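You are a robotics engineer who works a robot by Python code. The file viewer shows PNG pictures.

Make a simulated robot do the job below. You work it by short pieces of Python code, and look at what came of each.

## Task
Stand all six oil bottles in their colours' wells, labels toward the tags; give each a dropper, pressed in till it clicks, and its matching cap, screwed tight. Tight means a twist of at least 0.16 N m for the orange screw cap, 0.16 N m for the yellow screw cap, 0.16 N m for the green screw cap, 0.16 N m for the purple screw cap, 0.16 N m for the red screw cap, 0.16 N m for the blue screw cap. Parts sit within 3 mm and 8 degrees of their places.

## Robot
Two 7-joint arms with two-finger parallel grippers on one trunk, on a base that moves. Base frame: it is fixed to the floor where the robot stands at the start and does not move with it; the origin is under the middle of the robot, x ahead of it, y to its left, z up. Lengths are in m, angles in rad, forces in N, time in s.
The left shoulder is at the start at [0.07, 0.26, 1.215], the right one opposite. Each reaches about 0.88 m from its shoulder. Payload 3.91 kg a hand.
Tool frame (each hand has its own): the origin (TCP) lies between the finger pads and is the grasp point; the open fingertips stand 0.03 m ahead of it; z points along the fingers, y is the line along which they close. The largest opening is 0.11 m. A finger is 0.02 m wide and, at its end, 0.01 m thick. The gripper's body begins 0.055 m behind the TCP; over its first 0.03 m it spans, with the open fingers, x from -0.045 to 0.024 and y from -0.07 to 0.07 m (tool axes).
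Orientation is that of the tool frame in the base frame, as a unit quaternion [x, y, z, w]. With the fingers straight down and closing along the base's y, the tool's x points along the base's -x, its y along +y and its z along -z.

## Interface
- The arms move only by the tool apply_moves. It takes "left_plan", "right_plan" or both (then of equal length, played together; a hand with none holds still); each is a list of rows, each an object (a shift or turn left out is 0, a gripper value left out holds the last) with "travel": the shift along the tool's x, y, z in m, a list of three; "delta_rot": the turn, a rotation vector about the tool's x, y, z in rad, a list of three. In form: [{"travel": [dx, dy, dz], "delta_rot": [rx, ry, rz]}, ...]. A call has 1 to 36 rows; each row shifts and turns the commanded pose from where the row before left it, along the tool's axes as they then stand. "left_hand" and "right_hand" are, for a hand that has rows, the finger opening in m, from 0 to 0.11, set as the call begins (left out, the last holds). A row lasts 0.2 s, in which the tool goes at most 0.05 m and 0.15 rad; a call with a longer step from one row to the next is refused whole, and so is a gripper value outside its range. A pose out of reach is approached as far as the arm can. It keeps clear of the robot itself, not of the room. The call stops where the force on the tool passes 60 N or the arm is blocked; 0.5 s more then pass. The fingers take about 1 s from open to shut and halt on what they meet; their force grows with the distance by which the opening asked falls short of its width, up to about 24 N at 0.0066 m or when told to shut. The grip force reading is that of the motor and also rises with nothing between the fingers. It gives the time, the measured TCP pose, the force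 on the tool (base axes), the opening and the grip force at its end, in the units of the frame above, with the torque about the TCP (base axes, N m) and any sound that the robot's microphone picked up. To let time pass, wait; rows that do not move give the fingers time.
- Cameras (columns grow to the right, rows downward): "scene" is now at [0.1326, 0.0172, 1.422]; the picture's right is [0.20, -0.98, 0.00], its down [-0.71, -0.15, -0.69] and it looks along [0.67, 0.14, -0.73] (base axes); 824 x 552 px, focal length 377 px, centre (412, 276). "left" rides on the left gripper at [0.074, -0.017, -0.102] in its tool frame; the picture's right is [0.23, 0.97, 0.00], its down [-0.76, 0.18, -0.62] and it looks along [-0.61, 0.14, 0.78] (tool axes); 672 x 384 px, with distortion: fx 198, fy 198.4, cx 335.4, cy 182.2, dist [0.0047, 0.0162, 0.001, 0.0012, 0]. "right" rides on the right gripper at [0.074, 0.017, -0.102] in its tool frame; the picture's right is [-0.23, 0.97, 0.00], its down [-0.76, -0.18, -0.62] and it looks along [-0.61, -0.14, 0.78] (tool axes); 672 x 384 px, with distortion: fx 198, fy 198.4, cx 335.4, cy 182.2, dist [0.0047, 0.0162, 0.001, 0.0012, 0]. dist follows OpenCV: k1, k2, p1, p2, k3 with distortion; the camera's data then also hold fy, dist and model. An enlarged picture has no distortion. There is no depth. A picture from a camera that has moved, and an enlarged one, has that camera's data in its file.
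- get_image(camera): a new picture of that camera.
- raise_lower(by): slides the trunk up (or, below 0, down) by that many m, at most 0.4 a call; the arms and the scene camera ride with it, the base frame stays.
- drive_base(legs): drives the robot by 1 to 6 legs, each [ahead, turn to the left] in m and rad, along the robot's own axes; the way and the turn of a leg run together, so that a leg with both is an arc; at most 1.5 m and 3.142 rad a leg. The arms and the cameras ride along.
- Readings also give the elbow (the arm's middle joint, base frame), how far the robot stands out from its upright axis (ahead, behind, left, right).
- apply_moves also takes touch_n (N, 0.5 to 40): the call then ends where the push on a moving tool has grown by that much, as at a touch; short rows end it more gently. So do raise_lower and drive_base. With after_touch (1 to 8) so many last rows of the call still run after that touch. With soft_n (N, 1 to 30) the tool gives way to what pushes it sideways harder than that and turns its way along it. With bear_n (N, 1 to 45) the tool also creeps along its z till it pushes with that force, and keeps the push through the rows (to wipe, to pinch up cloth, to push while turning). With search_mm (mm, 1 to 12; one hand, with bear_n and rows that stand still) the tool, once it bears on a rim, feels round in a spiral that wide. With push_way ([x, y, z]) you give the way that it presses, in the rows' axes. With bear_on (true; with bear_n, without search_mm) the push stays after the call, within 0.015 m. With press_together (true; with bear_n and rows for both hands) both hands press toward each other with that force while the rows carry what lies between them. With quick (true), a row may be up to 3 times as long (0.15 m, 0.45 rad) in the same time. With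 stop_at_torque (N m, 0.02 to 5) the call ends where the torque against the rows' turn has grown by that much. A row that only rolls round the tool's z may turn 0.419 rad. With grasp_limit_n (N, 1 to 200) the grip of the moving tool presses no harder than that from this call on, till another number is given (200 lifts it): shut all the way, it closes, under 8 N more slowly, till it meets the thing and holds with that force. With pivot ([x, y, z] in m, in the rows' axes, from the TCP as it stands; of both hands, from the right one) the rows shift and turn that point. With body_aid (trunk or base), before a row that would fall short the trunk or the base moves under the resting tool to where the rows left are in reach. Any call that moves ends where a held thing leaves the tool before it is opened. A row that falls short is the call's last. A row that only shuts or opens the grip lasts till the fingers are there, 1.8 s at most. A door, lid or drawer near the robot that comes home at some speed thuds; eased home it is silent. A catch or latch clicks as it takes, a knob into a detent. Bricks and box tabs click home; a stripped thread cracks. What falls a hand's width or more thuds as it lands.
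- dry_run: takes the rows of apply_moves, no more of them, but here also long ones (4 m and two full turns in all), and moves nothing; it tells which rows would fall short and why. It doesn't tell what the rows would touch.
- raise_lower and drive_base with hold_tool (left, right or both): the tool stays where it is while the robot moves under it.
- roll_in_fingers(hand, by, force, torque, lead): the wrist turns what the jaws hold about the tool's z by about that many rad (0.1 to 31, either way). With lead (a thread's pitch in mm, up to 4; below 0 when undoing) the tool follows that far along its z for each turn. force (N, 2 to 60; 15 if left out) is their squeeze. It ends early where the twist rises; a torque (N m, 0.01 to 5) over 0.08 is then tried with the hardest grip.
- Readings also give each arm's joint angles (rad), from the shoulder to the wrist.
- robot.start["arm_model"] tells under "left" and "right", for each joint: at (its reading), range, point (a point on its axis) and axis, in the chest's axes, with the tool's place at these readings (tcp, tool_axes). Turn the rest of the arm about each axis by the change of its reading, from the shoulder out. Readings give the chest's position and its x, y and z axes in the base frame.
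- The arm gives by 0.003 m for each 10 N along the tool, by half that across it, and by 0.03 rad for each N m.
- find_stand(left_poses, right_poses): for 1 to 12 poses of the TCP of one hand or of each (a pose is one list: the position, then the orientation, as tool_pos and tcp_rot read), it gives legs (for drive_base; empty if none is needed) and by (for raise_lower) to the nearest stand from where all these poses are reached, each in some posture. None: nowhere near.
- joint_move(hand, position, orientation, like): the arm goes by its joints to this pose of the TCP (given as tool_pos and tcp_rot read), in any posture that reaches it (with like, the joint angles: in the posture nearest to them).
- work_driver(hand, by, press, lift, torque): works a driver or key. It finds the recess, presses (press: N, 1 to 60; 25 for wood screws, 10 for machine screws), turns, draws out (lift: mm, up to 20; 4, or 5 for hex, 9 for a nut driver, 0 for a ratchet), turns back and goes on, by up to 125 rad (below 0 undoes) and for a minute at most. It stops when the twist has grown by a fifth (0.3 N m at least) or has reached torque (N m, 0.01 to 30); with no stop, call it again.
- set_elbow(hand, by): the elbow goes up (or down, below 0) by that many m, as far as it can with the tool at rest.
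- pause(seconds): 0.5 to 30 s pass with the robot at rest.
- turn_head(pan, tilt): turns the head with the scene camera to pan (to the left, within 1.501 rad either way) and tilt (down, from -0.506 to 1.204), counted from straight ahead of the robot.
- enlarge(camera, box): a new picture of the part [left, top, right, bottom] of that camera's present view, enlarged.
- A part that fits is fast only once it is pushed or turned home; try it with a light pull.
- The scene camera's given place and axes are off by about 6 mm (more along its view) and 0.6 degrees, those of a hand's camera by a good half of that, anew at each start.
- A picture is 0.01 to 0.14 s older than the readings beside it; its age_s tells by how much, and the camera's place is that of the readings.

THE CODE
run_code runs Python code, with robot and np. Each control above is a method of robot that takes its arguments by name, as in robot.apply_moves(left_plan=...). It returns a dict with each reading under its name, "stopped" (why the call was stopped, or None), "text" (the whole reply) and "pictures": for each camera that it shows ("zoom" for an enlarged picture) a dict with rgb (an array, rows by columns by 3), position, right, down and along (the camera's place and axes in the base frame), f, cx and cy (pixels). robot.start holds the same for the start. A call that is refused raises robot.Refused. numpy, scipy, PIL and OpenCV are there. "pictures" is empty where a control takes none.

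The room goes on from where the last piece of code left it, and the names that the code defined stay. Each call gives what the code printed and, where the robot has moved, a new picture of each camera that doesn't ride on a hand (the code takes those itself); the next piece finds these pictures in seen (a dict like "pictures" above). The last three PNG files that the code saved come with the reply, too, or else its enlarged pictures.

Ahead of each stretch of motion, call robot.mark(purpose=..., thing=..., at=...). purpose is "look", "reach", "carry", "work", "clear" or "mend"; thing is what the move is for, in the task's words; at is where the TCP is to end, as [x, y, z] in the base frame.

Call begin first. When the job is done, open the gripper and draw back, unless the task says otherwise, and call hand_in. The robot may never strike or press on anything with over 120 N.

Request:
begin()

```text
The code runs in /workdir/runs/start0.
time: 0.0
left_tool_pos: [0.5498, 0.3594, 1.1458]
left_tcp_rot: [-0.001, 1.0, 0.0, 0.001]
left_force: [0.8, -0.2, 0.2]
left_torque: [-0.01, 0.01, 0.0]
left_gripper_width: 0.1099
left_finger_force: 0.0
left_joint angles: [2.265, 0.628, -2.161, 1.531, -1.459, 0.55, 2.337]
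left_elbow: [0.3281, 0.4614, 1.408]
right_tool_pos: [0.3742, -0.0962, 1.2191]
right_tcp_rot: [0.0, 1.0, -0.001, 0.001]
right_force: [-0.9, -0.7, -0.4]
right_torque: [0.0, 0.02, -0.01]
right_gripper_width: 0.11
right_finger_force: 0.0
right_joint angles: [2.3, 0.302, -1.499, 2.065, -1.459, 0.747, -2.88]
right_elbow: [0.3451, -0.3442, 1.4617]
trunk travel left (down, up): [-0.725, 0.215]
robot x, y, heading: [-0.0019, 0.0003, -0.002]
stands out: [0.604, 0.284, 0.545, 0.404]
chest position: [0.0012, -0.0, 1.2152]
chest axes: [[1.0, 0.0, -0.0002], [0.0, 1.0, -0.0001], [0.0002, 0.0001, 1.0]]
head pan, tilt: [0.204, 0.813]
at 0 s; pictures: scene
```

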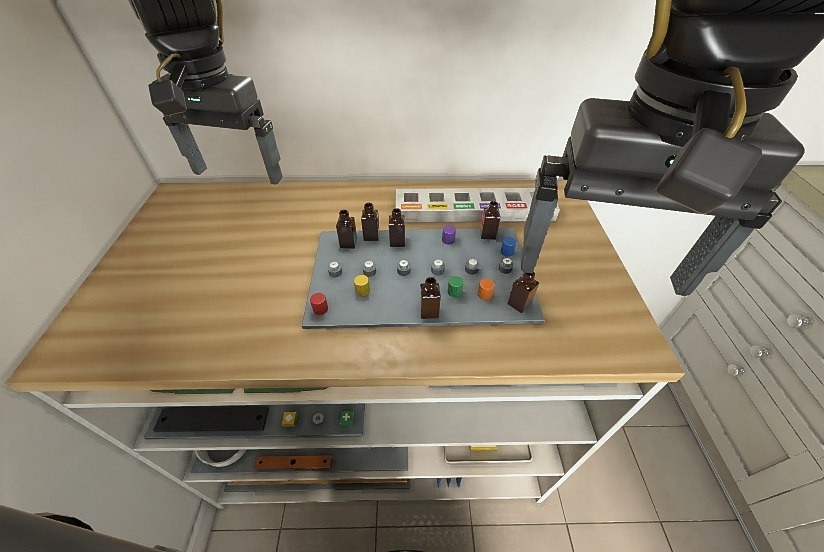

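```python
import numpy as np
from PIL import Image
print(robot.start.keys())
for k,v in robot.start.items():
    if k not in('pictures','text'): print(k,v)
p=robot.start['pictures']['scene']; print({k:v for k,v in p.items() if k!='rgb'})
a=robot.enlarge(camera='scene',box=[290,170,570,340])
print({k:v for k,v in a['pictures']['zoom'].items() if k!='rgb'}, a['pictures']['zoom']['rgb'].shape)
b=robot.enlarge(camera='scene',box=[385,170,570,260])
c=robot.enlarge(camera='scene',box=[300,190,440,320])
```

```text
dict_keys(['stopped', 'text', 'time', 'left_tool_pos', 'left_tcp_rot', 'left_force', 'left_torque', 'left_gripper_width', 'left_finger_force', 'left_joint angles', 'left_elbow', 'right_tool_pos', 'right_tcp_rot', 'right_force', 'right_torque', 'right_gripper_width', 'right_finger_force', 'right_joint angles', 'right_elbow', 'trunk travel left (down, up)', 'robot x, y, heading', 'stands out', 'chest position', 'chest axes', 'head pan, tilt', 'pictures', 'arm_model'])
stopped None
time 0.0
left_tool_pos [0.5498, 0.3594, 1.1458]
left_tcp_rot [-0.001, 1.0, 0.0, 0.001]
left_force [0.8, -0.2, 0.2]
left_torque [-0.01, 0.01, 0.0]
left_gripper_width 0.1099
left_finger_force 0.0
left_joint angles [2.265, 0.628, -2.161, 1.531, -1.459, 0.55, 2.337]
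left_elbow [0.3281, 0.4614, 1.408]
right_tool_pos [0.3742, -0.0962, 1.2191]
right_tcp_rot [0.0, 1.0, -0.001, 0.001]
right_force [-0.9, -0.7, -0.4]
right_torque [0.0, 0.02, -0.01]
right_gripper_width 0.11
right_finger_force 0.0
right_joint angles [2.3, 0.302, -1.499, 2.065, -1.459, 0.747, -2.88]
right_elbow [0.3451, -0.3442, 1.4617]
trunk travel left (down, up) [-0.725, 0.215]
robot x, y, heading [-0.0019, 0.0003, -0.002]
stands out [0.604, 0.284, 0.545, 0.404]
chest position [0.0012, -0.0, 1.2152]
chest axes [[1.0, 0.0, -0.0002], [0.0, 1.0, -0.0001], [0.0002, 0.0001, 1.0]]
head pan, tilt [0.204, 0.813]
arm_model {'left': {'at': [2.26561, 0.62797, -2.16124, 1.53048, -1.45997, 0.54978, 2.33769], 'range': [[-1.15192, 2.96706], [-0.40143, 2.56563], [-2.56563, 2.56563], [0.03491, 2.51327], [-1.46608, 1.46608], [-2.00713, 2.00713], [-3.00197, 3.00197]], 'point': [[0.0698, 0.1877, 0.0001], [0.0698, 0.26, 0.0001], [0.1404, 0.3267, 0.0589], [0.3277, 0.4615, 0.1926], [0.5214, 0.3301, 0.187], [0.5495, 0.3593, 0.1209], [0.5495, 0.3593, 0.0659]], 'axis': [[0.0, -1.0, -0.0001], [-0.6403, -0.0001, 0.7681], [-0.6216, -0.5874, -0.5182], [0.2807, 0.4507, -0.8474], [-0.5916, -0.614, -0.5225], [-0.7201, 0.6939, 0.0], [0.0, 0.0, 1.0]], 'slides': [False, False, False, False, False, False, False], 'tcp': [0.5495, 0.3593, -0.0691], 'tool_axes': [[-1.0, -0.0001, 0.0], [-0.0001, 1.0, 0.0], [0.0, 0.0, -1.0]]}, 'right': {'at': [2.30034, 0.30247, -1.49924, 2.06542, -1.45997, 0.74683, -2.87892], 'range': [[-1.15192, 2.96706], [-0.40143, 2.56563], [-2.56563, 2.56563], [0.03491, 2.51327], [-1.46608, 1.46608], [-2.00713, 2.00713], [-3.00197, 3.00197]], 'point': [[0.0698, -0.1879, 0.0001], [0.0698, -0.2603, 0.0001], [0.1506, -0.2941, 0.0723], [0.3444, -0.3435, 0.2487], [0.3235, -0.1103, 0.251], [0.3744,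 -0.0967, 0.1941], [0.3744, -0.0966, 0.1391]], 'axis': [[0.0, -1.0, -0.0001], [0.6667, 0.0001, -0.7454], [0.7115, -0.298, 0.6364], [-0.6808, -0.0684, 0.7292], [0.7087, 0.1897, 0.6795], [-0.2589, 0.9659, 0.0005], [0.0, 0.0005, -1.0]], 'slides': [False, False, False, False, False, False, False], 'tcp': [0.3744, -0.0966, 0.0041], 'tool_axes': [[-1.0, 0.0007, 0.0], [0.0007, 1.0, 0.0005], [0.0, 0.0005, -1.0]]}}
{'position': array([0.1326, 0.0172, 1.422 ]), 'right': array([ 2.024e-01, -9.793e-01,  1.000e-04]), 'down': array([-0.7113, -0.1471, -0.6873]), 'along': array([ 0.6731,  0.1391, -0.7264]), 'f': 377.0, 'cx': 412.0, 'cy': 276.0, 'age_s': 0.053}
{'position': array([0.1326, 0.0172, 1.422 ]), 'right': array([ 2.024e-01, -9.793e-01,  1.000e-04]), 'down': array([-0.7113, -0.1471, -0.6873]), 'along': array([ 0.6731,  0.1391, -0.7264]), 'f': 1109.6, 'cx': 359.0, 'cy': 337.8, 'age_s': 0.053} (552, 824, 3)
at 0 s; pictures: 002_zoom.png, 003_zoom.png, 004_zoom.png
```

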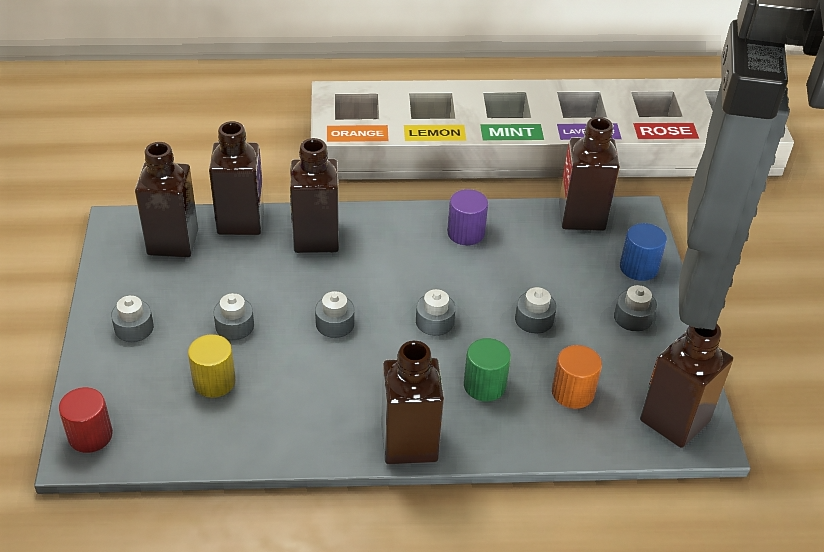

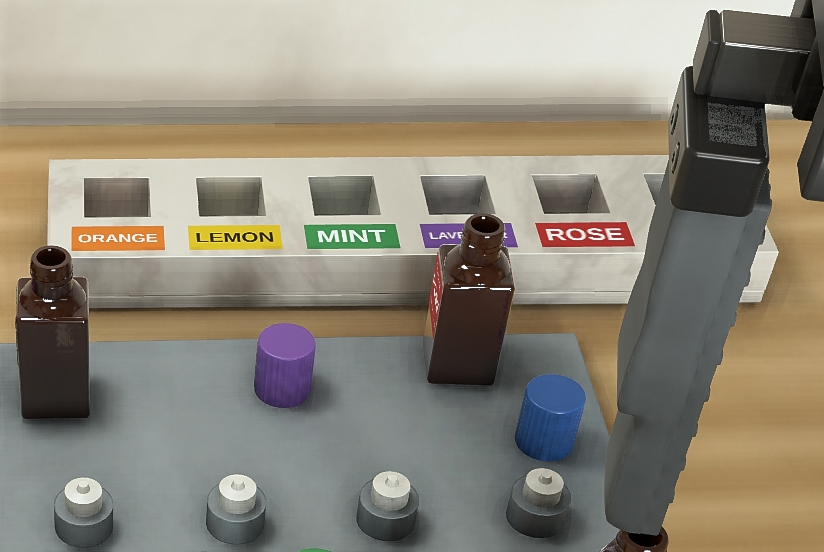

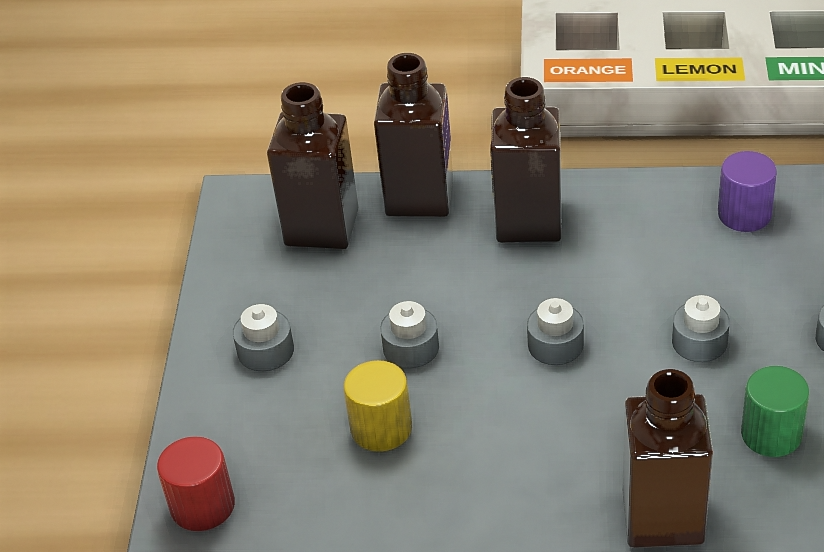

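```python
S0=robot.start['pictures']['scene']
L0=robot.get_image(camera='left')['pictures']['left']
R0=robot.get_image(camera='right')['pictures']['right']
for p in (L0,R0): print({k:v for k,v in p.items() if k!='rgb'})
Image.fromarray(L0['rgb']).resize((1344,768),Image.LANCZOS).save('L0.png')
Image.fromarray(R0['rgb']).resize((1344,768),Image.LANCZOS).save('R0.png')
```

```text
{'position': array([0.4753, 0.3412, 1.2475]), 'right': array([-2.276e-01,  9.737e-01, -6.000e-04]), 'down': array([0.7616, 0.1784, 0.6231]), 'along': array([ 0.6068,  0.1413, -0.7822]), 'f': 198.0, 'cx': 335.4, 'cy': 182.2, 'fy': 198.4, 'dist': array([0.0047, 0.0162, 0.001 , 0.0012, 0.    ]), 'model': 'radial', 'age_s': 0.032}
{'position': array([ 0.3016, -0.0795,  1.3186]), 'right': array([ 0.228 ,  0.9737, -0.001 ]), 'down': array([ 0.7621, -0.1778,  0.6226]), 'along': array([ 0.6061, -0.1427, -0.7825]), 'f': 198.0, 'cx': 335.4, 'cy': 182.2, 'fy': 198.4, 'dist': array([0.0047, 0.0162, 0.001 , 0.0012, 0.    ]), 'model': 'radial', 'age_s': 0.041}
at 0 s; pictures: L0.png, R0.png
```

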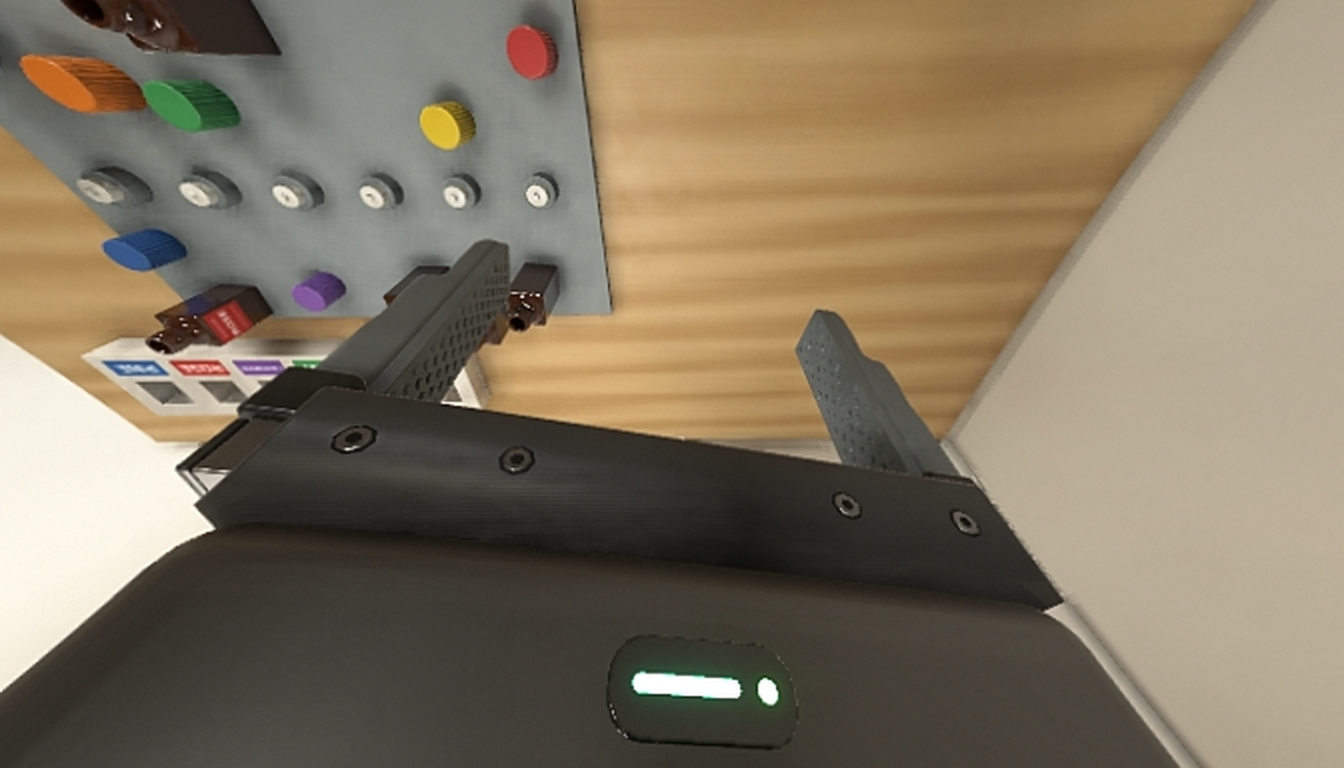

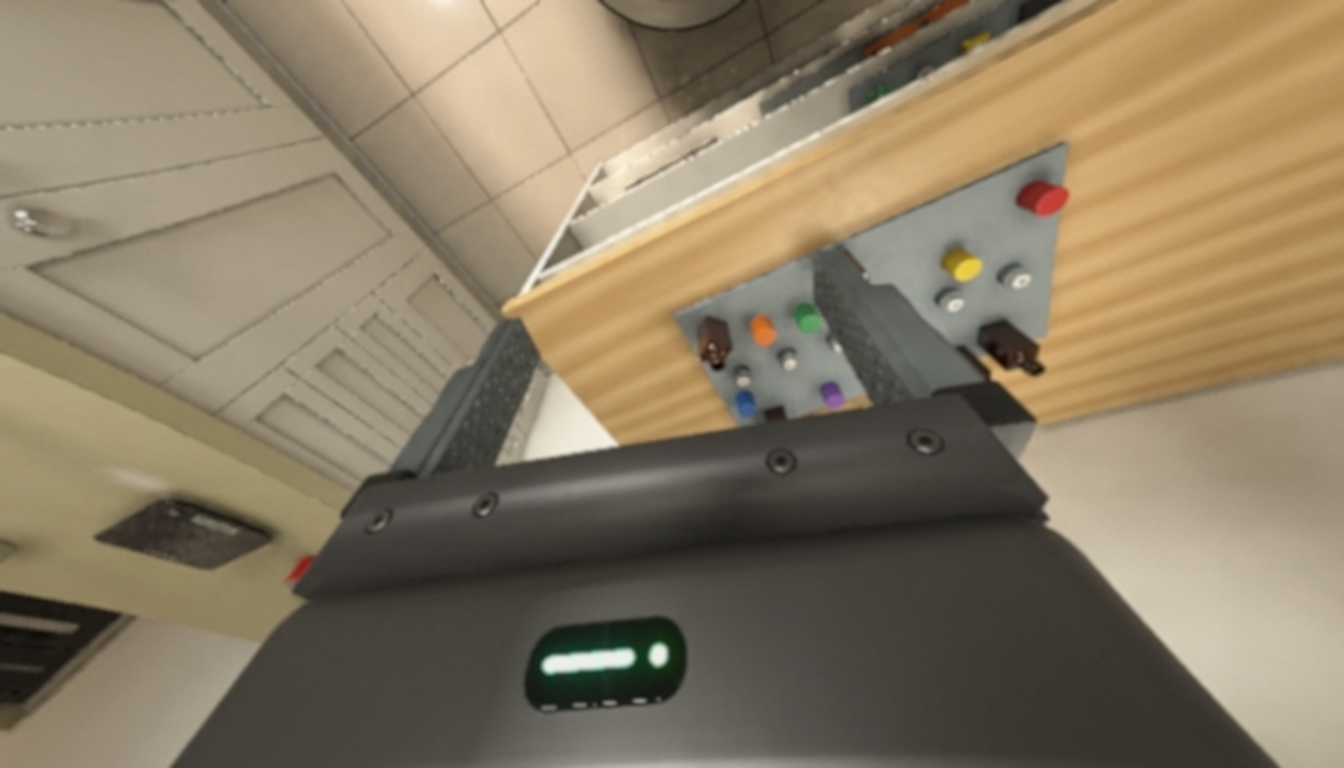

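```python
import cv2
from scipy.spatial.transform import Rotation as Rot
from scipy.optimize import least_squares
def zoom(cam,box,name=None):
    p=robot.enlarge(camera=cam,box=[int(v) for v in box])['pictures']['zoom']
    if name: Image.fromarray(p['rgb']).save(name+'.png')
    return p
def ray(p,u,v):
    if p.get('dist') is not None and 'fy' in p:
        K=np.array([[p['f'],0,p['cx']],[0,p['fy'],p['cy']],[0,0,1]])
        x,y=cv2.undistortPoints(np.array([[[u,v]]],float),K,np.array(p['dist']))[0,0]
    else:
        x,y=(u-p['cx'])/p['f'],(v-p['cy'])/p.get('fy',p['f'])
    d=x*p['right']+y*p['down']+p['along']
    return np.array(p['position']),d/np.linalg.norm(d)
def proj(p,X):
    X=np.atleast_2d(X)-p['position']
    x=X@p['right']/(X@p['along']);y=X@p['down']/(X@p['along'])
    if p.get('dist') is not None and 'fy' in p:
        k1,k2,p1,p2,k3=p['dist'];r2=x*x+y*y;g=1+k1*r2+k2*r2**2+k3*r2**3
        x,y=x*g+2*p1*x*y+p2*(r2+2*x*x),y*g+p1*(r2+2*y*y)+2*p2*x*y
    return np.c_[x*p['f']+p['cx'],y*p.get('fy',p['f'])+p['cy']]
def onz(p,u,v,z):
    o,d=ray(p,u,v);return o+d*(z-o[2])/d[2]
def tri(*obs):
    A=np.zeros((3,3));b=np.zeros(3);rs=[ray(*o) for o in obs]
    for o,d in rs:
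        M=np.eye(3)-np.outer(d,d);A+=M;b+=M@o
    X=np.linalg.solve(A,b)
    return X,[np.linalg.norm(np.cross(X-o,d)) for o,d in rs]
Z1=a['pictures']['zoom'];Z2=b['pictures']['zoom'];Z3=c['pictures']['zoom']
ZL1=zoom('left',[150,0,320,180],'ZL1')
ZL2=zoom('left',[0,0,190,215],'ZL2')
ZR1=zoom('right',[325,60,545,215],'ZR1')
for p in (ZL1,ZL2,ZR1): print({k:v for k,v in p.items() if k!='rgb'},p['rgb'].shape)
```

```text
{'position': array([0.4753, 0.3412, 1.2475]), 'right': array([-2.276e-01,  9.737e-01, -6.000e-04]), 'down': array([0.7616, 0.1784, 0.6231]), 'along': array([ 0.6068,  0.1413, -0.7822]), 'f': 428.4, 'cx': 550.6, 'cy': 388.5, 'age_s': 0.032} (384, 672, 3)
{'position': array([0.4753, 0.3412, 1.2475]), 'right': array([-2.276e-01,  9.737e-01, -6.000e-04]), 'down': array([0.7616, 0.1784, 0.6231]), 'along': array([ 0.6068,  0.1413, -0.7822]), 'f': 363.4, 'cx': 745.7, 'cy': 324.3, 'age_s': 0.032} (384, 672, 3)
{'position': array([ 0.3016, -0.0795,  1.3186]), 'right': array([ 0.228 ,  0.9737, -0.001 ]), 'down': array([ 0.7621, -0.1778,  0.6226]), 'along': array([ 0.6061, -0.1427, -0.7825]), 'f': 492.1, 'cx': 95.5, 'cy': 302.5, 'age_s': 0.041} (384, 672, 3)
at 0 s; pictures: ZL1.png, ZL2.png, ZR1.png
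```

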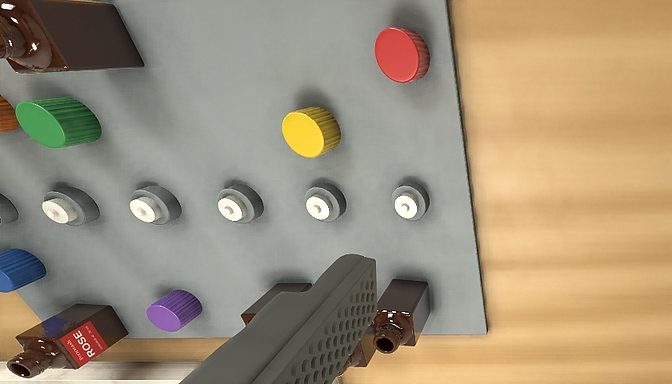

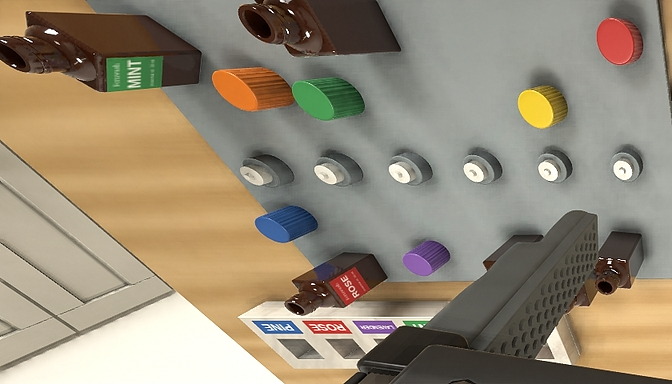

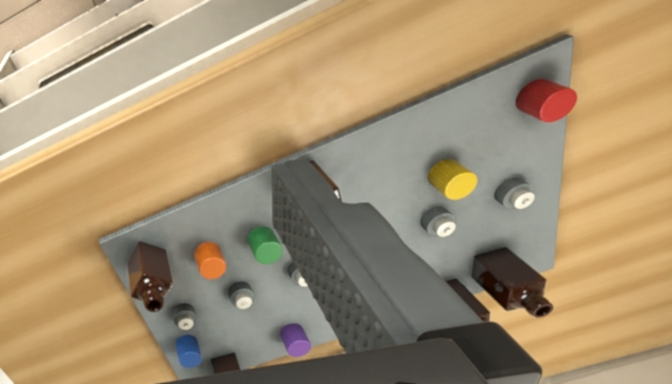

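```python
np.set_printoptions(precision=4,suppress=True,linewidth=160)
O={'red':[(Z1,83,405),(ZL1,396,55),(ZR1,562,104)],
'yellow':[(Z1,211,351),(ZL1,303,133),(ZR1,461,186)],
'green':[(Z1,488,355),(ZL1,42,123),(ZR1,267,249)],
'orange':[(Z1,579,362),(ZL2,237,89),(ZR1,212,267)],
'purple':[(Z1,468,202),(ZL1,167,313),(ZR1,297,346)],
'blue':[(Z1,645,237),(ZL2,274,227),(ZR1,190,357)],
'd0':[(Z1,129,301),(ZL1,406,207),(ZR1,525,200)],
'd1':[(Z1,232,299),(ZL1,319,208),(ZR1,447,229)],
'matFL':[(Z1,36,487),(ZR1,573,37)],
'matFR':[(Z1,749,467),(ZR1,100,241)],
'matBL':[(Z1,91,207),(ZL1,487,333),(ZR1,554,267)],
'b0':[(Z1,158,150),(ZL1,385,345),(ZR1,542,309)],
'b3':[(Z1,414,352),(ZL2,257,22)],
'b4':[(Z1,600,124),(ZL2,296,307)],
}
for k,o in O.items():
    X,r=tri(*o);print(k,X,np.array(r), tri(*o[:2])[0])
```

```text
red [0.5012 0.2525 0.9251] [0.007  0.0014 0.0063] [0.4995 0.2546 0.935 ]
yellow [0.5577 0.1924 0.9237] [0.0076 0.0025 0.0065] [0.5543 0.1961 0.9337]
green [0.5889 0.0274 0.9223] [0.0081 0.0008 0.0076] [0.5873 0.0333 0.9303]
orange [ 0.5953 -0.0263  0.923 ] [0.0068 0.0015 0.006 ] [ 0.5935 -0.0206  0.9292]
purple [0.7283 0.059  0.9203] [0.0101 0.0038 0.0075] [0.7223 0.065  0.93  ]
blue [ 0.7164 -0.0614  0.9226] [0.0078 0.0015 0.0067] [ 0.7137 -0.0557  0.9292]
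d0 [0.592  0.2578 0.9171] [0.0094 0.0025 0.0081] [0.5865 0.2601 0.9313]
d1 [0.6077 0.1946 0.9168] [0.0089 0.0027 0.0074] [0.6031 0.1983 0.9284]
matFL [0.4709 0.2808 0.8777] [0.0065 0.0065] [0.4709 0.2808 0.8777]
matFR [ 0.5492 -0.1282  0.9093] [0.0055 0.0055] [ 0.5492 -0.1282  0.9093]
matBL [0.7015 0.3305 0.8924] [0.0096 0.0027 0.0076] [0.6899 0.3293 0.9106]
b0 [0.6772 0.2596 0.9733] [0.0091 0.0015 0.0079] [0.6694 0.2613 0.9861]
b3 [0.5337 0.0708 0.9823] [0.0017 0.0017] [0.5337 0.0708 0.9823]
b4 [ 0.7604 -0.0155  0.9811] [0.0037 0.0037] [ 0.7604 -0.0155  0.9811]
at 0 s; pictures: none, as the robot has not moved
```

```python
h=0.204
def uv(X): 
    X=np.array(X);return np.array([X[0]*np.cos(h)+X[1]*np.sin(h),-X[0]*np.sin(h)+X[1]*np.cos(h),X[2]])
for n,(u,v) in dict(FL=(7,383),FR=(683,374),BL=(159,182),BR=(590,180)).items():
    X=onz(S0,u,v,0.895);print(n,X,uv(X))
for n,(u,v) in dict(o=(116,197),l=(230,196),m=(343,195),la=(457,194),r=(569,193),BL=(49,160),FL=(48,257)).items():
    for z in (0.92,0.93):
        X=onz(Z2,u,v,z);print(n,X,uv(X))
print(tri((Z2,569,193),(ZL2,345,350)))
for n,(u,v) in dict(fl=(222,506),fr=(540,500)).items():
    X=onz(S0,u,v,0.0);print(n,X,uv(X))
z=zoom('scene',[300,440,520,552],'z')
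```

```text
FL [0.2777 0.6745 0.895 ] [0.4086 0.6042 0.895 ]
FR [ 0.5016 -0.334   0.895 ] [ 0.4236 -0.4287  0.895 ]
BL [0.8111 0.808  0.895 ] [0.9579 0.6269 0.895 ]
BR [ 1.0405 -0.256   0.895 ] [ 0.967  -0.4615  0.895 ]
o [0.8398 0.1656 0.92  ] [ 0.8559 -0.0079  0.92  ]
o [0.8257 0.1627 0.93  ] [ 0.8415 -0.008   0.93  ]
l [0.8525 0.1085 0.92  ] [ 0.8568 -0.0665  0.92  ]
l [0.8382 0.1067 0.93  ] [ 0.8424 -0.0653  0.93  ]
m [0.8651 0.0518 0.92  ] [ 0.8577 -0.1245  0.92  ]
m [0.8506 0.0511 0.93  ] [ 0.8433 -0.1223  0.93  ]
la [ 0.8779 -0.0055  0.92  ] [ 0.8586 -0.1832  0.92  ]
la [ 0.863 -0.005  0.93 ] [ 0.8441 -0.1798  0.93  ]
r [ 0.8905 -0.0618  0.92  ] [ 0.8595 -0.2409  0.92  ]
r [ 0.8754 -0.0603  0.93  ] [ 0.845  -0.2363  0.93  ]
BL [0.8654 0.207  0.92  ] [0.8894 0.0274 0.92  ]
BL [0.8508 0.2032 0.93  ] [0.8743 0.0266 0.93  ]
FL [0.7834 0.188  0.92  ] [0.8053 0.0254 0.92  ]
FL [0.7705 0.1846 0.93  ] [0.7919 0.0247 0.93  ]
(array([ 0.8738, -0.0599,  0.9281]), [np.float64(0.0024062702369141153), np.float64(0.0024062702369140486)])
fl [0.3028 0.691  0.    ] [0.4365 0.6153 0.    ]
fr [ 0.5326 -0.3347  0.    ] [ 0.4537 -0.4356  0.    ]
at 0 s; pictures: z.png
```

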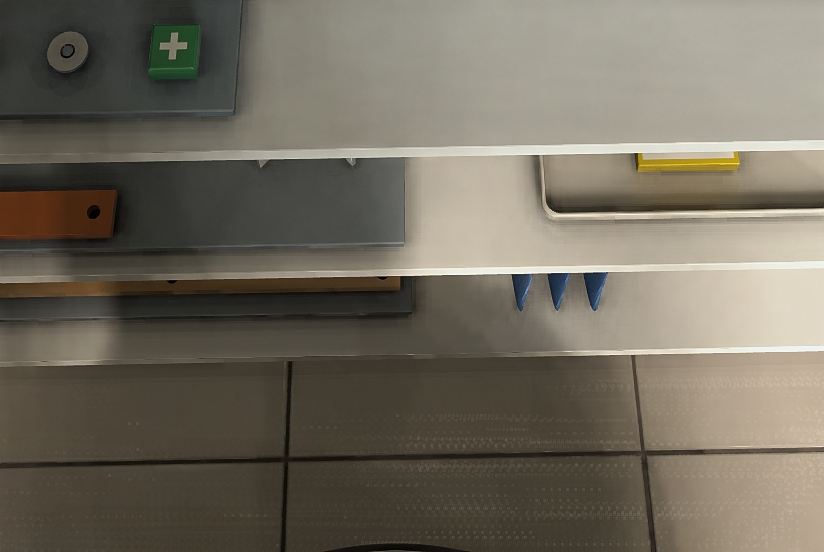

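```python
H=0.217
def Rz(a): return Rot.from_euler('z',a).as_matrix()
def T2B(u,v,z): return Rz(H)@np.array([u,v,z])
def B2T(X): return Rz(-H)@np.array(X)
RD=np.array([[-1,0,0],[0,1,0],[0,0,-1.]])
def down(yaw): return Rz(yaw)@RD
def quat(R): return Rot.from_matrix(R).as_quat().tolist()
W=[onz(Z2,u,v,0.928) for u,v in [(116,197),(230,196),(343,195),(457,194),(569,193),(681,192)]]
print([B2T(w) for w in W])
for hand in ('left','right'):
  for z in (0.98,1.05):
    poses=[[w[0],w[1],z]+quat(down(H)) for w in W]
    r=robot.find_stand(**{hand+'_poses':poses}); print(hand,z,r['text'] if r else r)
r=robot.find_stand(left_poses=[[w[0],w[1],1.0]+quat(down(H)) for w in W[:3]],right_poses=[[w[0],w[1],1.0]+quat(down(H)) for w in W[3:]]);print(r)
AM=robot.start['arm_model']
def fk(hand,q,full=False):
    m=AM[hand];R=np.eye(3);t=np.zeros(3);pts=[];axs=[]
    for i in range(7):
        p=np.array(m['point'][i]);ax=np.array(m['axis'][i]);ax=ax/np.linalg.norm(ax)
        pts.append(R@p+t);axs.append(R@ax)
        Ri=Rot.from_rotvec(ax*(q[i]-m['at'][i])).as_matrix()
        t=R@(p-Ri@p)+t;R=R@Ri
    P=R@np.array(m['tcp'])+t;Rt=R@np.array(m['tool_axes']).T
    return (P,Rt,np.array(pts),np.array(axs)) if full else (P,Rt)
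print(fk('right',[0,0,0,0.0,0,0,0],True))
```

```text
[array([ 0.8443, -0.019 ,  0.928 ]), array([ 0.8444, -0.0765,  0.928 ]), array([ 0.8445, -0.1337,  0.928 ]), array([ 0.8446, -0.1914,  0.928 ]), array([ 0.8447, -0.2483,  0.928 ]), array([ 0.8449, -0.3052,  0.928 ])]
left 0.98 legs: [[0.0, -0.785], [0.2121, 0.0], [0.0, 0.262]]
by: 0.0
left 1.05 legs: [[0.0, -0.785], [0.2121, 0.0], [0.0, 0.262]]
by: 0.0
right 0.98 legs: [[0.075, 0.0], [0.0, 1.047]]
by: 0.0
right 1.05 legs: [[0.075, 0.0], [0.0, 1.047]]
by: 0.0
{'stopped': None, 'text': 'legs: None\nby: None', 'legs': None, 'by': None, 'pictures': {}}
(array([ 0.07  , -0.2603, -0.8779]), array([[-1.    ,  0.    ,  0.0004],
       [ 0.    ,  1.    ,  0.0002],
       [-0.0004,  0.0002, -1.    ]]), array([[ 0.0698, -0.1879,  0.0001],
       [ 0.0698, -0.2603,  0.0001],
       [ 0.0698, -0.2603, -0.1134],
       [ 0.1009, -0.2603, -0.3783],
       [ 0.0699, -0.2602, -0.6104],
       [ 0.0699, -0.2602, -0.6879],
       [ 0.07  , -0.2602, -0.7429]]), array([[ 0.    , -1.    , -0.0001],
       [-1.    ,  0.    , -0.0002],
       [ 0.0002,  0.    , -1.    ],
       [-0.0001, -1.    , -0.0001],
       [-1.    ,  0.    , -0.0002],
       [-0.0001, -1.    , -0.0001],
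       [ 0.0004,  0.0002, -1.    ]]))
at 0 s; pictures: scene
```

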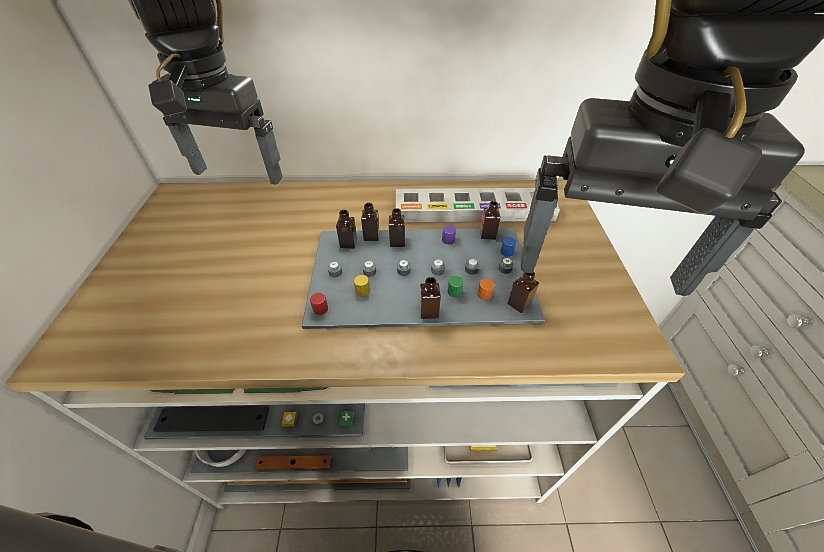

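```python
import time
for zz in (0.05,0.15,0.25,0.35): print(zz,onz(z,410,545,zz) if isinstance(z,dict) else None, onz(R0,335,14,zz),onz(R0,300,0,zz),onz(R0,372,0,zz))
zb=zoom('right',[220,0,440,110],'zb')
zw=zoom('scene',[100,110,260,230],'zw')
zw2=zoom('scene',[520,130,680,250],'zw2')
```

```text
0.05 None [ 0.2676 -0.0757  0.05  ] [ 0.1834 -0.2247  0.05  ] [0.261 0.104 0.05 ]
0.15 None [ 0.2703 -0.076   0.15  ] [ 0.1927 -0.2133  0.15  ] [0.2642 0.0896 0.15  ]
0.25 None [ 0.273  -0.0763  0.25  ] [ 0.202  -0.2018  0.25  ] [0.2674 0.0751 0.25  ]
0.35 None [ 0.2757 -0.0766  0.35  ] [ 0.2114 -0.1904  0.35  ] [0.2706 0.0606 0.35  ]
at 0 s; pictures: zb.png, zw.png, zw2.png
```

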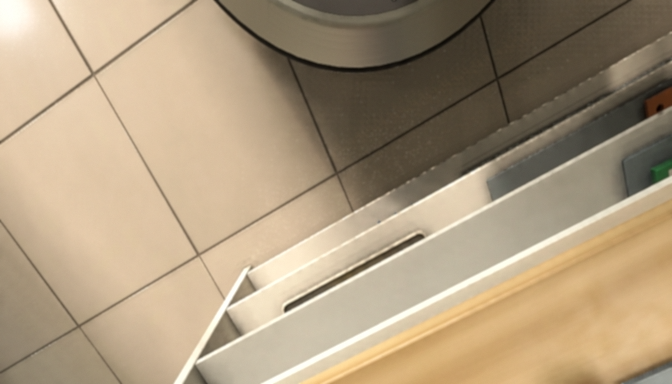

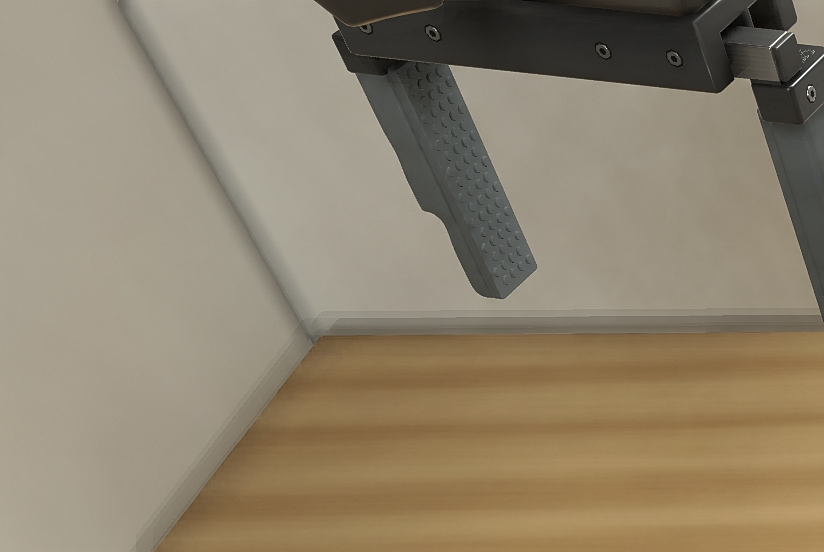

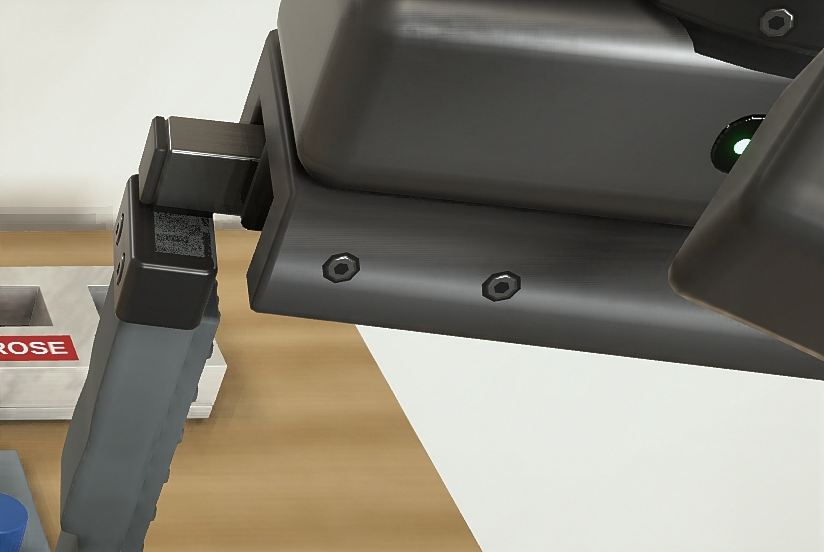

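```python
def ik(hand,P,R,q0,qref=None,w=0.02,n=60):
    rg=np.array(AM[hand]['range']);q=np.clip(np.array(q0,float),rg[:,0]+.007,rg[:,1]-.007)
    qref=q.copy() if qref is None else np.array(qref)
    def f(q):
        p,r=fk(hand,q)
        return np.r_[(p-P)*100,Rot.from_matrix(r@R.T).as_rotvec()*30,w*(q-qref)]
    def J(q):
        p,r,pts,ax=fk(hand,q,True)
        return np.r_[np.cross(ax,p-pts).T*100,ax.T*30,w*np.eye(7)]
    s=least_squares(f,q,J,bounds=(rg[:,0]+.006,rg[:,1]-.006),max_nfev=n)
    e=f(s.x);return s.x,np.linalg.norm(e[:3])/100,np.linalg.norm(e[3:6])/30
pts={'b0':(0.71,0.11),'red':(0.543,0.141),'b3':(0.536,-0.046),'b5':(0.55,-0.215),'blue':(0.685,-0.21),'w0':(0.844,-0.019),'w5':(0.845,-0.305)}
qL=np.array(robot.start['left_joint angles'])
def chest(st,u,v,z,yaw,zc=1.215):
    return Rz(-st[2])@np.array([u-st[0],v-st[1],z-zc]),down(yaw-st[2])
for st in [(0.11,-0.3,-0.5),(0.10,-0.25,-0.785),(0.1,-0.12,-0.785),(0.1,-0.15,-1.1)]:
    print('stand',st)
    for k,(u,v) in pts.items():
        P,R=chest(st,u,v,1.0,-np.pi/2)
        q,e,er=ik('left',P,R,qL-[0,0,0,0,0,0,1])
        print(' ',k,P.round(2),q.round(2),round(e,4),round(er,3),'elbow',fk('left',q,True)[2][3].round(2))
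```

```text
stand (0.11, -0.3, -0.5)
  b0 [ 0.33  0.65 -0.22] [ 2.45  1.41 -2.56  1.57 -1.46  0.14  0.6 ] 0.0518 0.014 elbow [0.14 0.63 0.04]
  red [ 0.17  0.59 -0.22] [ 1.16  2.06 -1.19  2.27 -1.46  0.16  0.75] 0.0 0.0 elbow [-0.07  0.61  0.07]
  b3 [ 0.25  0.43 -0.22] [ 2.62  1.38 -2.56  2.51 -1.46  0.21  1.55] 0.0333 0.07 elbow [0.14 0.63 0.07]
  b5 [ 0.35  0.29 -0.22] [ 2.36  0.58 -2.56  2.51 -0.79  0.06  2.12] 0.0055 0.012 elbow [0.32 0.45 0.21]
  blue [ 0.46  0.35 -0.22] [ 2.04  0.87 -2.09  2.04 -1.3   0.19  1.62] 0.0 0.0 elbow [0.31 0.53 0.11]
  w0 [ 0.51  0.6  -0.22] [ 2.11  0.99 -2.42  1.27 -1.29  0.38  0.71] 0.0 0.0 elbow [0.27 0.57 0.1 ]
  w5 [ 0.65  0.35 -0.22] [ 1.91  0.43 -2.28  1.1  -1.19  0.53  1.16] 0.0 0.0 elbow [0.41 0.4  0.1 ]
stand (0.1, -0.25, -0.785)
  b0 [ 0.18  0.69 -0.22] [ 1.11  2.02 -1.2   1.86 -1.46  0.17  0.68] 0.0 0.0 elbow [-0.05  0.61  0.07]
  red [ 0.04  0.59 -0.22] [ 1.32  2.44 -1.38  2.34 -1.46  0.16  0.72] 0.0 0.0 elbow [-0.19  0.53  0.07]
  b3 [ 0.16  0.45 -0.22] [ 2.47  1.41 -2.56  2.51 -1.46  0.15  1.81] 0.0959 0.165 elbow [0.14 0.63 0.04]
  b5 [ 0.29  0.34 -0.22] [ 2.4   0.9  -2.56  2.51 -1.01  0.14  2.17] 0.0344 0.073 elbow [0.26 0.55 0.17]
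  blue [ 0.39  0.44 -0.22] [ 2.24  1.18 -2.25  2.21 -1.38  0.16  1.75] 0.0 0.0 elbow [0.21 0.6  0.09]
  w0 [ 0.36  0.69 -0.22] [ 2.43  1.36 -2.56  1.35 -1.46  0.19  0.71] 0.022 0.006 elbow [0.15 0.63 0.06]
  w5 [ 0.57  0.49 -0.22] [ 2.02  0.8  -2.29  1.34 -1.26  0.38  1.27] 0.0 0.0 elbow [0.33 0.52 0.1 ]
stand (0.1, -0.12, -0.785)
  b0 [ 0.27  0.59 -0.22] [ 2.43  1.46 -2.56  1.92 -1.46  0.06  1.2 ] 0.094 0.046 elbow [0.13 0.63 0.03]
  red [ 0.13  0.5  -0.22] [ 2.31  1.46 -2.56  2.51 -1.46 -0.01  1.78] 0.1324 0.177 elbow [0.13 0.63 0.02]
  b3 [ 0.26  0.36 -0.22] [ 2.44  1.07 -2.56  2.51 -1.14  0.19  2.05] 0.0547 0.116 elbow [0.22 0.58 0.13]
  b5 [ 0.39  0.25 -0.22] [ 2.05  0.66 -2.04  2.4  -1.19  0.14  2.46] 0.0 0.0 elbow [0.36 0.47 0.13]
  blue [ 0.48  0.35 -0.22] [ 2.04  0.83 -2.12  1.98 -1.27  0.21  1.89] 0.0 0.0 elbow [0.32 0.52 0.11]
  w0 [ 0.45  0.6  -0.22] [ 2.22  1.16 -2.39  1.51 -1.37  0.26  1.05] 0.0 0.0 elbow [0.22 0.6  0.09]
  w5 [ 0.66  0.4  -0.22] [ 1.89  0.43 -2.34  0.94 -1.21  0.6   1.28] 0.0 0.0 elbow [0.41 0.4  0.09]
stand (0.1, -0.15, -1.1)
  b0 [ 0.04  0.66 -0.22] [ 1.29  2.35 -1.4   2.04 -1.46  0.16  0.81] 0.0 0.0 elbow [-0.16  0.55  0.07]
  red [-0.06  0.53 -0.22] [ 1.29  2.56 -1.47  2.51 -1.46  0.11  1.06] 0.0412 0.111 elbow [-0.22  0.49  0.09]
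  b3 [ 0.11  0.44 -0.22] [ 2.33  1.51 -2.56  2.51 -1.46  0.07  2.07] 0.1348 0.238 elbow [0.12 0.64 0.01]
  b5 [ 0.26  0.37 -0.22] [ 2.46  1.11 -2.56  2.51 -1.18  0.19  2.33] 0.0476 0.101 elbow [0.21 0.59 0.13]
  blue [ 0.32  0.49 -0.22] [ 2.57  1.35 -2.56  2.29 -1.46  0.14  1.94] 0.0152 0.009 elbow [0.14 0.63 0.07]
  w0 [ 0.22  0.72 -0.22] [ 0.91  1.89 -1.04  1.63 -1.46  0.19  0.9 ] 0.0 0.0 elbow [0.   0.63 0.07]
  w5 [ 0.48  0.59 -0.22] [ 2.16  1.1  -2.36  1.43 -1.36  0.29  1.36] 0.0 0.0 elbow [0.24 0.59 0.09]
at 0 s; pictures: none, as the robot has not moved
```

```python
def ikm(hand,P,R,q0):
    rg=np.array(AM[hand]['range']);mid=rg.mean(1);half=(rg[:,1]-rg[:,0])/2
    def f(q):
        p,r=fk(hand,q)
        m=np.minimum(q-rg[:,0],rg[:,1]-q)[:6]
        return np.r_[(p-P)*300,(r[:,2]-R[:,2])*100,np.maximum(0.5-m,0),0.01*(q-q0)]
    s=least_squares(f,q0,max_nfev=40)
    q=s.x;return q,np.minimum(q-rg[:,0],rg[:,1]-q)[:6].min(),np.linalg.norm(f(q)[:3])/300
t=time.time()
for st,zc in [((0.11,-0.35,-0.4),1.33),((0.11,-0.35,-0.4),1.42),((0.11,-0.32,-0.6),1.42),((0.11,-0.2,-0.6),1.42),((0.11,-0.2,-0.6),1.33),((0.11,-0.1,-0.785),1.42)]:
    print('stand',st,zc)
    for k,(u,v) in pts.items():
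        P,R=chest(st,u,v,1.02 if k[0]=='w' else 0.96,0,zc)
        q,m,e=ikm('left',P,R,np.array([1.3,0.8,-1.2,1.6,-0.9,0.3,1]))
        print(' ',k,P.round(2),q.round(2),round(m,2),round(e,4),'elbow',fk('left',q,True)[2][3].round(2))
print(time.time()-t)
```

```text
stand (0.11, -0.35, -0.4) 1.33
  b0 [ 0.37  0.66 -0.37] [ 1.67  1.4  -2.11  1.46 -1.13  0.07  1.  ] 0.33 0.0 elbow [ 0.16  0.63 -0.01]
  red [ 0.21  0.62 -0.37] [ 0.98  1.81 -1.6   1.97 -0.96 -0.1   1.  ] 0.51 0.0 elbow [0.02 0.63 0.03]
  b3 [ 0.27  0.45 -0.37] [ 1.2   1.43 -1.66  2.35 -1.27 -0.35  1.  ] 0.16 0.0001 elbow [ 0.15  0.63 -0.03]
  b5 [ 0.35  0.3  -0.37] [ 1.63  0.77 -2.18  2.32 -1.11 -0.34  1.  ] 0.19 0.0 elbow [0.36 0.51 0.  ]
  blue [ 0.48  0.35 -0.37] [ 1.67  0.81 -2.14  1.85 -1.07 -0.07  1.  ] 0.39 0.0 elbow [0.35 0.52 0.01]
  w0 [ 0.55  0.59 -0.31] [ 1.74  0.91 -2.2   1.04 -1.19  0.33  1.  ] 0.28 0.0 elbow [0.32 0.54 0.02]
  w5 [ 0.66  0.33 -0.31] [ 1.7   0.37 -2.2   0.96 -1.14  0.42  1.  ] 0.33 0.0 elbow [0.43 0.37 0.03]
stand (0.11, -0.35, -0.4) 1.42
  b0 [ 0.37  0.66 -0.46] [ 1.1   1.31 -1.71  1.28 -0.97  0.04  1.  ] 0.5 0.0 elbow [ 0.18  0.62 -0.06]
  red [ 0.21  0.62 -0.46] [ 1.02  1.65 -1.92  1.81 -0.67 -0.15  1.  ] 0.64 0.0 elbow [ 0.06  0.64 -0.01]
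  b3 [ 0.27  0.45 -0.46] [ 0.94  1.33 -1.7   2.13 -0.98 -0.49  0.55] 0.38 0.0 elbow [ 0.16  0.62 -0.07]
  b5 [ 0.35  0.3  -0.46] [ 1.35  0.77 -2.1   2.11 -1.03 -0.48  1.  ] 0.41 0.0 elbow [ 0.35  0.5  -0.08]
  blue [ 0.48  0.35 -0.46] [ 1.41  0.77 -2.07  1.67 -0.97 -0.17  1.  ] 0.49 0.0 elbow [ 0.36  0.5  -0.06]
  w0 [ 0.55  0.59 -0.4 ] [ 1.49  0.86 -2.11  0.89 -1.05  0.32  1.  ] 0.42 0.0 elbow [ 0.34  0.53 -0.04]
  w5 [ 0.66  0.33 -0.4 ] [ 1.49  0.32 -2.15  0.75 -1.08  0.37  1.  ] 0.39 0.0 elbow [ 0.43  0.35 -0.05]
stand (0.11, -0.32, -0.6) 1.42
  b0 [ 0.25  0.69 -0.46] [ 0.84  1.55 -1.65  1.47 -0.76  0.06  1.  ] 0.71 0.0 elbow [ 0.1   0.64 -0.03]
  red [ 0.1   0.62 -0.46] [ 0.66  0.47 -3.84  1.75 -1.73 -2.31  1.  ] -1.28 0.0001 elbow [ 0.25  0.45 -0.27]
  b3 [ 0.2   0.47 -0.46] [-0.4   1.42 -0.41  2.22 -0.95 -0.58  0.67] 0.29 0.0 elbow [ 0.07  0.63 -0.08]
  b5 [ 0.3   0.34 -0.46] [ 1.28  0.94 -2.09  2.21 -1.02 -0.58  1.  ] 0.3 0.0 elbow [ 0.3   0.55 -0.09]
  blue [ 0.41  0.42 -0.46] [ 1.37  1.   -2.04  1.82 -0.97 -0.25  1.  ] 0.5 0.0 elbow [ 0.29  0.56 -0.06]
  w0 [ 0.44  0.66 -0.4 ] [ 1.52  1.19 -2.09  1.17 -1.03  0.2   1.  ] 0.43 0.0 elbow [ 0.23  0.6  -0.02]
  w5 [ 0.6   0.43 -0.4 ] [ 1.54  0.64 -2.12  1.1  -1.04  0.22  1.  ] 0.42 0.0 elbow [ 0.39  0.47 -0.03]
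stand (0.11, -0.2, -0.6) 1.42
  b0 [ 0.32  0.59 -0.46] [ 0.91  1.43 -1.56  1.66 -0.93 -0.14  1.  ] 0.53 0.0 elbow [ 0.14  0.63 -0.05]
  red [ 0.16  0.53 -0.46] [ 1.02  1.65 -2.07  2.13 -0.58 -0.44  1.  ] 0.38 0.0 elbow [ 0.06  0.64 -0.01]
  b3 [ 0.26  0.37 -0.46] [ 1.2   1.09 -2.07  2.27 -0.98 -0.64  1.  ] 0.24 0.0 elbow [ 0.25  0.58 -0.09]
  b5 [ 0.37  0.24 -0.46] [ 1.38  0.57 -2.12  2.05 -1.04 -0.44  1.  ] 0.43 0.0 elbow [ 0.39  0.44 -0.08]
  blue [ 0.48  0.32 -0.46] [ 1.42  0.68 -2.08  1.67 -0.98 -0.17  1.  ] 0.48 0.0 elbow [ 0.37  0.48 -0.06]
  w0 [ 0.5   0.56 -0.4 ] [ 1.55  1.   -2.1   1.26 -1.04  0.15  1.  ] 0.43 0.0 elbow [ 0.3   0.56 -0.02]
  w5 [ 0.67  0.33 -0.4 ] [ 1.48  0.28 -2.16  0.67 -1.09  0.4   1.  ] 0.38 0.0 elbow [ 0.44  0.34 -0.05]
stand (0.11, -0.2, -0.6) 1.33
  b0 [ 0.32  0.59 -0.37] [ 1.67  1.54 -2.08  1.83 -1.18 -0.1   1.  ] 0.29 0.0 elbow [ 0.11  0.64 -0.01]
  red [ 0.16  0.53 -0.37] [ 0.8   1.84 -1.59  2.33 -0.85 -0.35  1.  ] 0.18 0.0 elbow [0.02 0.63 0.05]
  b3 [ 0.26  0.37 -0.37] [ 1.57  1.11 -2.2   2.52 -1.17 -0.5   1.  ] -0.01 0.0 elbow [ 0.26  0.59 -0.02]
  b5 [ 0.37  0.24 -0.37] [ 1.64  0.56 -2.17  2.26 -1.08 -0.3   1.  ] 0.25 0.0 elbow [0.4  0.44 0.01]
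  blue [ 0.48  0.32 -0.37] [ 1.66  0.72 -2.14  1.86 -1.06 -0.07  1.  ] 0.4 0.0 elbow [0.37 0.49 0.01]
  w0 [ 0.5   0.56 -0.31] [ 1.81  1.05 -2.19  1.38 -1.19  0.2   1.  ] 0.27 0.0 elbow [0.28 0.57 0.03]
  w5 [ 0.67  0.33 -0.31] [ 1.68  0.35 -2.21  0.9  -1.14  0.45  1.  ] 0.32 0.0 elbow [0.43 0.37 0.02]
stand (0.11, -0.1, -0.785) 1.42
  b0 [ 0.28  0.57 -0.46] [-1.15  1.91  0.    1.86 -0.4  -0.13  1.  ] -0.0 0.0 elbow [0.2  0.62 0.02]
  red [ 0.14  0.48 -0.46] [ 0.8   1.6  -1.99  2.27 -0.47 -0.62  1.  ] 0.25 0.0 elbow [ 0.07  0.64 -0.02]
  b3 [ 0.26  0.34 -0.46] [ 1.21  0.99 -2.1   2.31 -1.02 -0.68  0.79] 0.21 0.0 elbow [ 0.28  0.56 -0.1 ]
  b5 [ 0.39  0.23 -0.46] [ 1.39  0.55 -2.12  1.99 -1.03 -0.39  1.  ] 0.44 0.0 elbow [ 0.4   0.43 -0.08]
  blue [ 0.48  0.33 -0.46] [ 1.42  0.7  -2.07  1.65 -0.98 -0.16  1.  ] 0.49 0.0 elbow [ 0.37  0.48 -0.06]
  w0 [ 0.46  0.58 -0.4 ] [ 1.56  1.12 -2.1   1.4  -1.04  0.08  1.  ] 0.43 0.0 elbow [ 0.26  0.59 -0.02]
  w5 [ 0.66  0.37 -0.4 ] [ 1.46  0.32 -2.17  0.57 -1.1   0.45  1.  ] 0.37 0.0 elbow [ 0.43  0.36 -0.06]
3.4438703060150146
at 0 s; pictures: none, as the robot has not moved
```

```python
for uvp in [(660,345),(700,440),(745,548)]:
    print('cab floor',B2T(onz(S0,*uvp,0.0)))
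for uvp in [(790,172),(823,213),(780,187)]:
    print('cab top',B2T(onz(S0,*uvp,0.9)))
for uvp in [(110,2),(180,80),(245,150)]:
    print('R floor',B2T(onz(R0,*uvp,0.0)))
for uvp in [(0,157),(100,208),(170,250)]:
    print('R top',B2T(onz(R0,*uvp,0.9)))
for st,zc in [((0.11,-0.29,-0.47),1.39)]:
    print('stand',st,zc)
    for k,(u,v) in pts.items():
      for zz in ((1.0,1.08) if k[0]=='w' else (0.95,1.08)):
        P,R=chest(st,u,v,zz,-np.pi/2,zc)
        q,m,e=ikm('left',P,R,np.array([1.5,0.9,-2.0,1.6,-1.0,0.0,1]))
        p,r=fk('left',q);dy=Rot.from_matrix(R@r.T).as_rotvec()[2];q[6]+=dy
        print(' ',k,zz,P.round(2),q.round(2),round(m,2),round(e,4))
```

```text
cab floor [ 1.0438 -1.1217  0.    ]
cab floor [ 0.6342 -1.078   0.    ]
cab floor [ 0.3096 -1.042   0.    ]
cab top [ 0.9836 -0.9982  0.9   ]
cab top [ 0.8113 -0.9515  0.9   ]
cab top [ 0.916  -0.9255  0.9   ]
R floor [-0.2319 -1.0941  0.    ]
R floor [ 0.117  -1.0994  0.    ]
R floor [ 0.6493 -1.0783  0.    ]
R top [ 0.1851 -0.9367  0.9   ]
R top [ 0.3672 -0.9462  0.9   ]
R top [ 0.6007 -0.9682  0.9   ]
stand (0.11, -0.29, -0.47) 1.39
  b0 0.95 [ 0.35  0.63 -0.44] [ 1.41  1.37 -2.07  1.52 -0.91  0.    0.62] 0.5 0.0
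  b0 1.08 [ 0.35  0.63 -0.31] [ 1.92  1.5  -2.11  1.68 -1.37  0.    0.64] 0.09 0.0
  red 0.95 [ 0.19  0.58 -0.44] [ 1.22  1.72 -2.07  1.99 -0.76 -0.26  0.62] 0.5 0.0
  red 1.08 [ 0.19  0.58 -0.31] [ 0.71  1.95 -1.29  2.22 -0.97 -0.08  0.77] 0.29 0.0
  b3 0.95 [ 0.27  0.41 -0.44] [ 1.28  1.24 -2.07  2.26 -0.98 -0.54  1.34] 0.25 0.0
  b3 1.08 [ 0.27  0.41 -0.31] [ 1.88  1.32 -2.2   2.57 -1.32 -0.24  1.67] -0.06 0.0
  b5 0.95 [ 0.36  0.27 -0.44] [ 1.42  0.67 -2.13  2.15 -1.06 -0.45  1.86] 0.37 0.0
  b5 1.08 [ 0.36  0.27 -0.31] [ 1.83  0.66 -2.19  2.42 -1.1  -0.19  2.12] 0.1 0.0
  blue 0.95 [ 0.48  0.33 -0.44] [ 1.47  0.73 -2.09  1.72 -1.   -0.16  1.43] 0.47 0.0
  blue 1.08 [ 0.48  0.33 -0.31] [ 1.84  0.77 -2.18  1.95 -1.11  0.03  1.6 ] 0.35 0.0
  w0 1.0 [ 0.53  0.57 -0.39] [ 1.55  0.93 -2.12  1.09 -1.06  0.24  0.7 ] 0.41 0.0
  w0 1.08 [ 0.53  0.57 -0.31] [ 1.77  0.96 -2.19  1.2  -1.19  0.27  0.72] 0.28 0.0
  w5 1.0 [ 0.66  0.32 -0.39] [ 1.51  0.31 -2.15  0.77 -1.09  0.38  1.04] 0.38 0.0
  w5 1.08 [ 0.66  0.32 -0.31] [ 1.69  0.35 -2.2   0.94 -1.14  0.43  1.12] 0.33 0.0
at 0 s; pictures: none, as the robot has not moved
```

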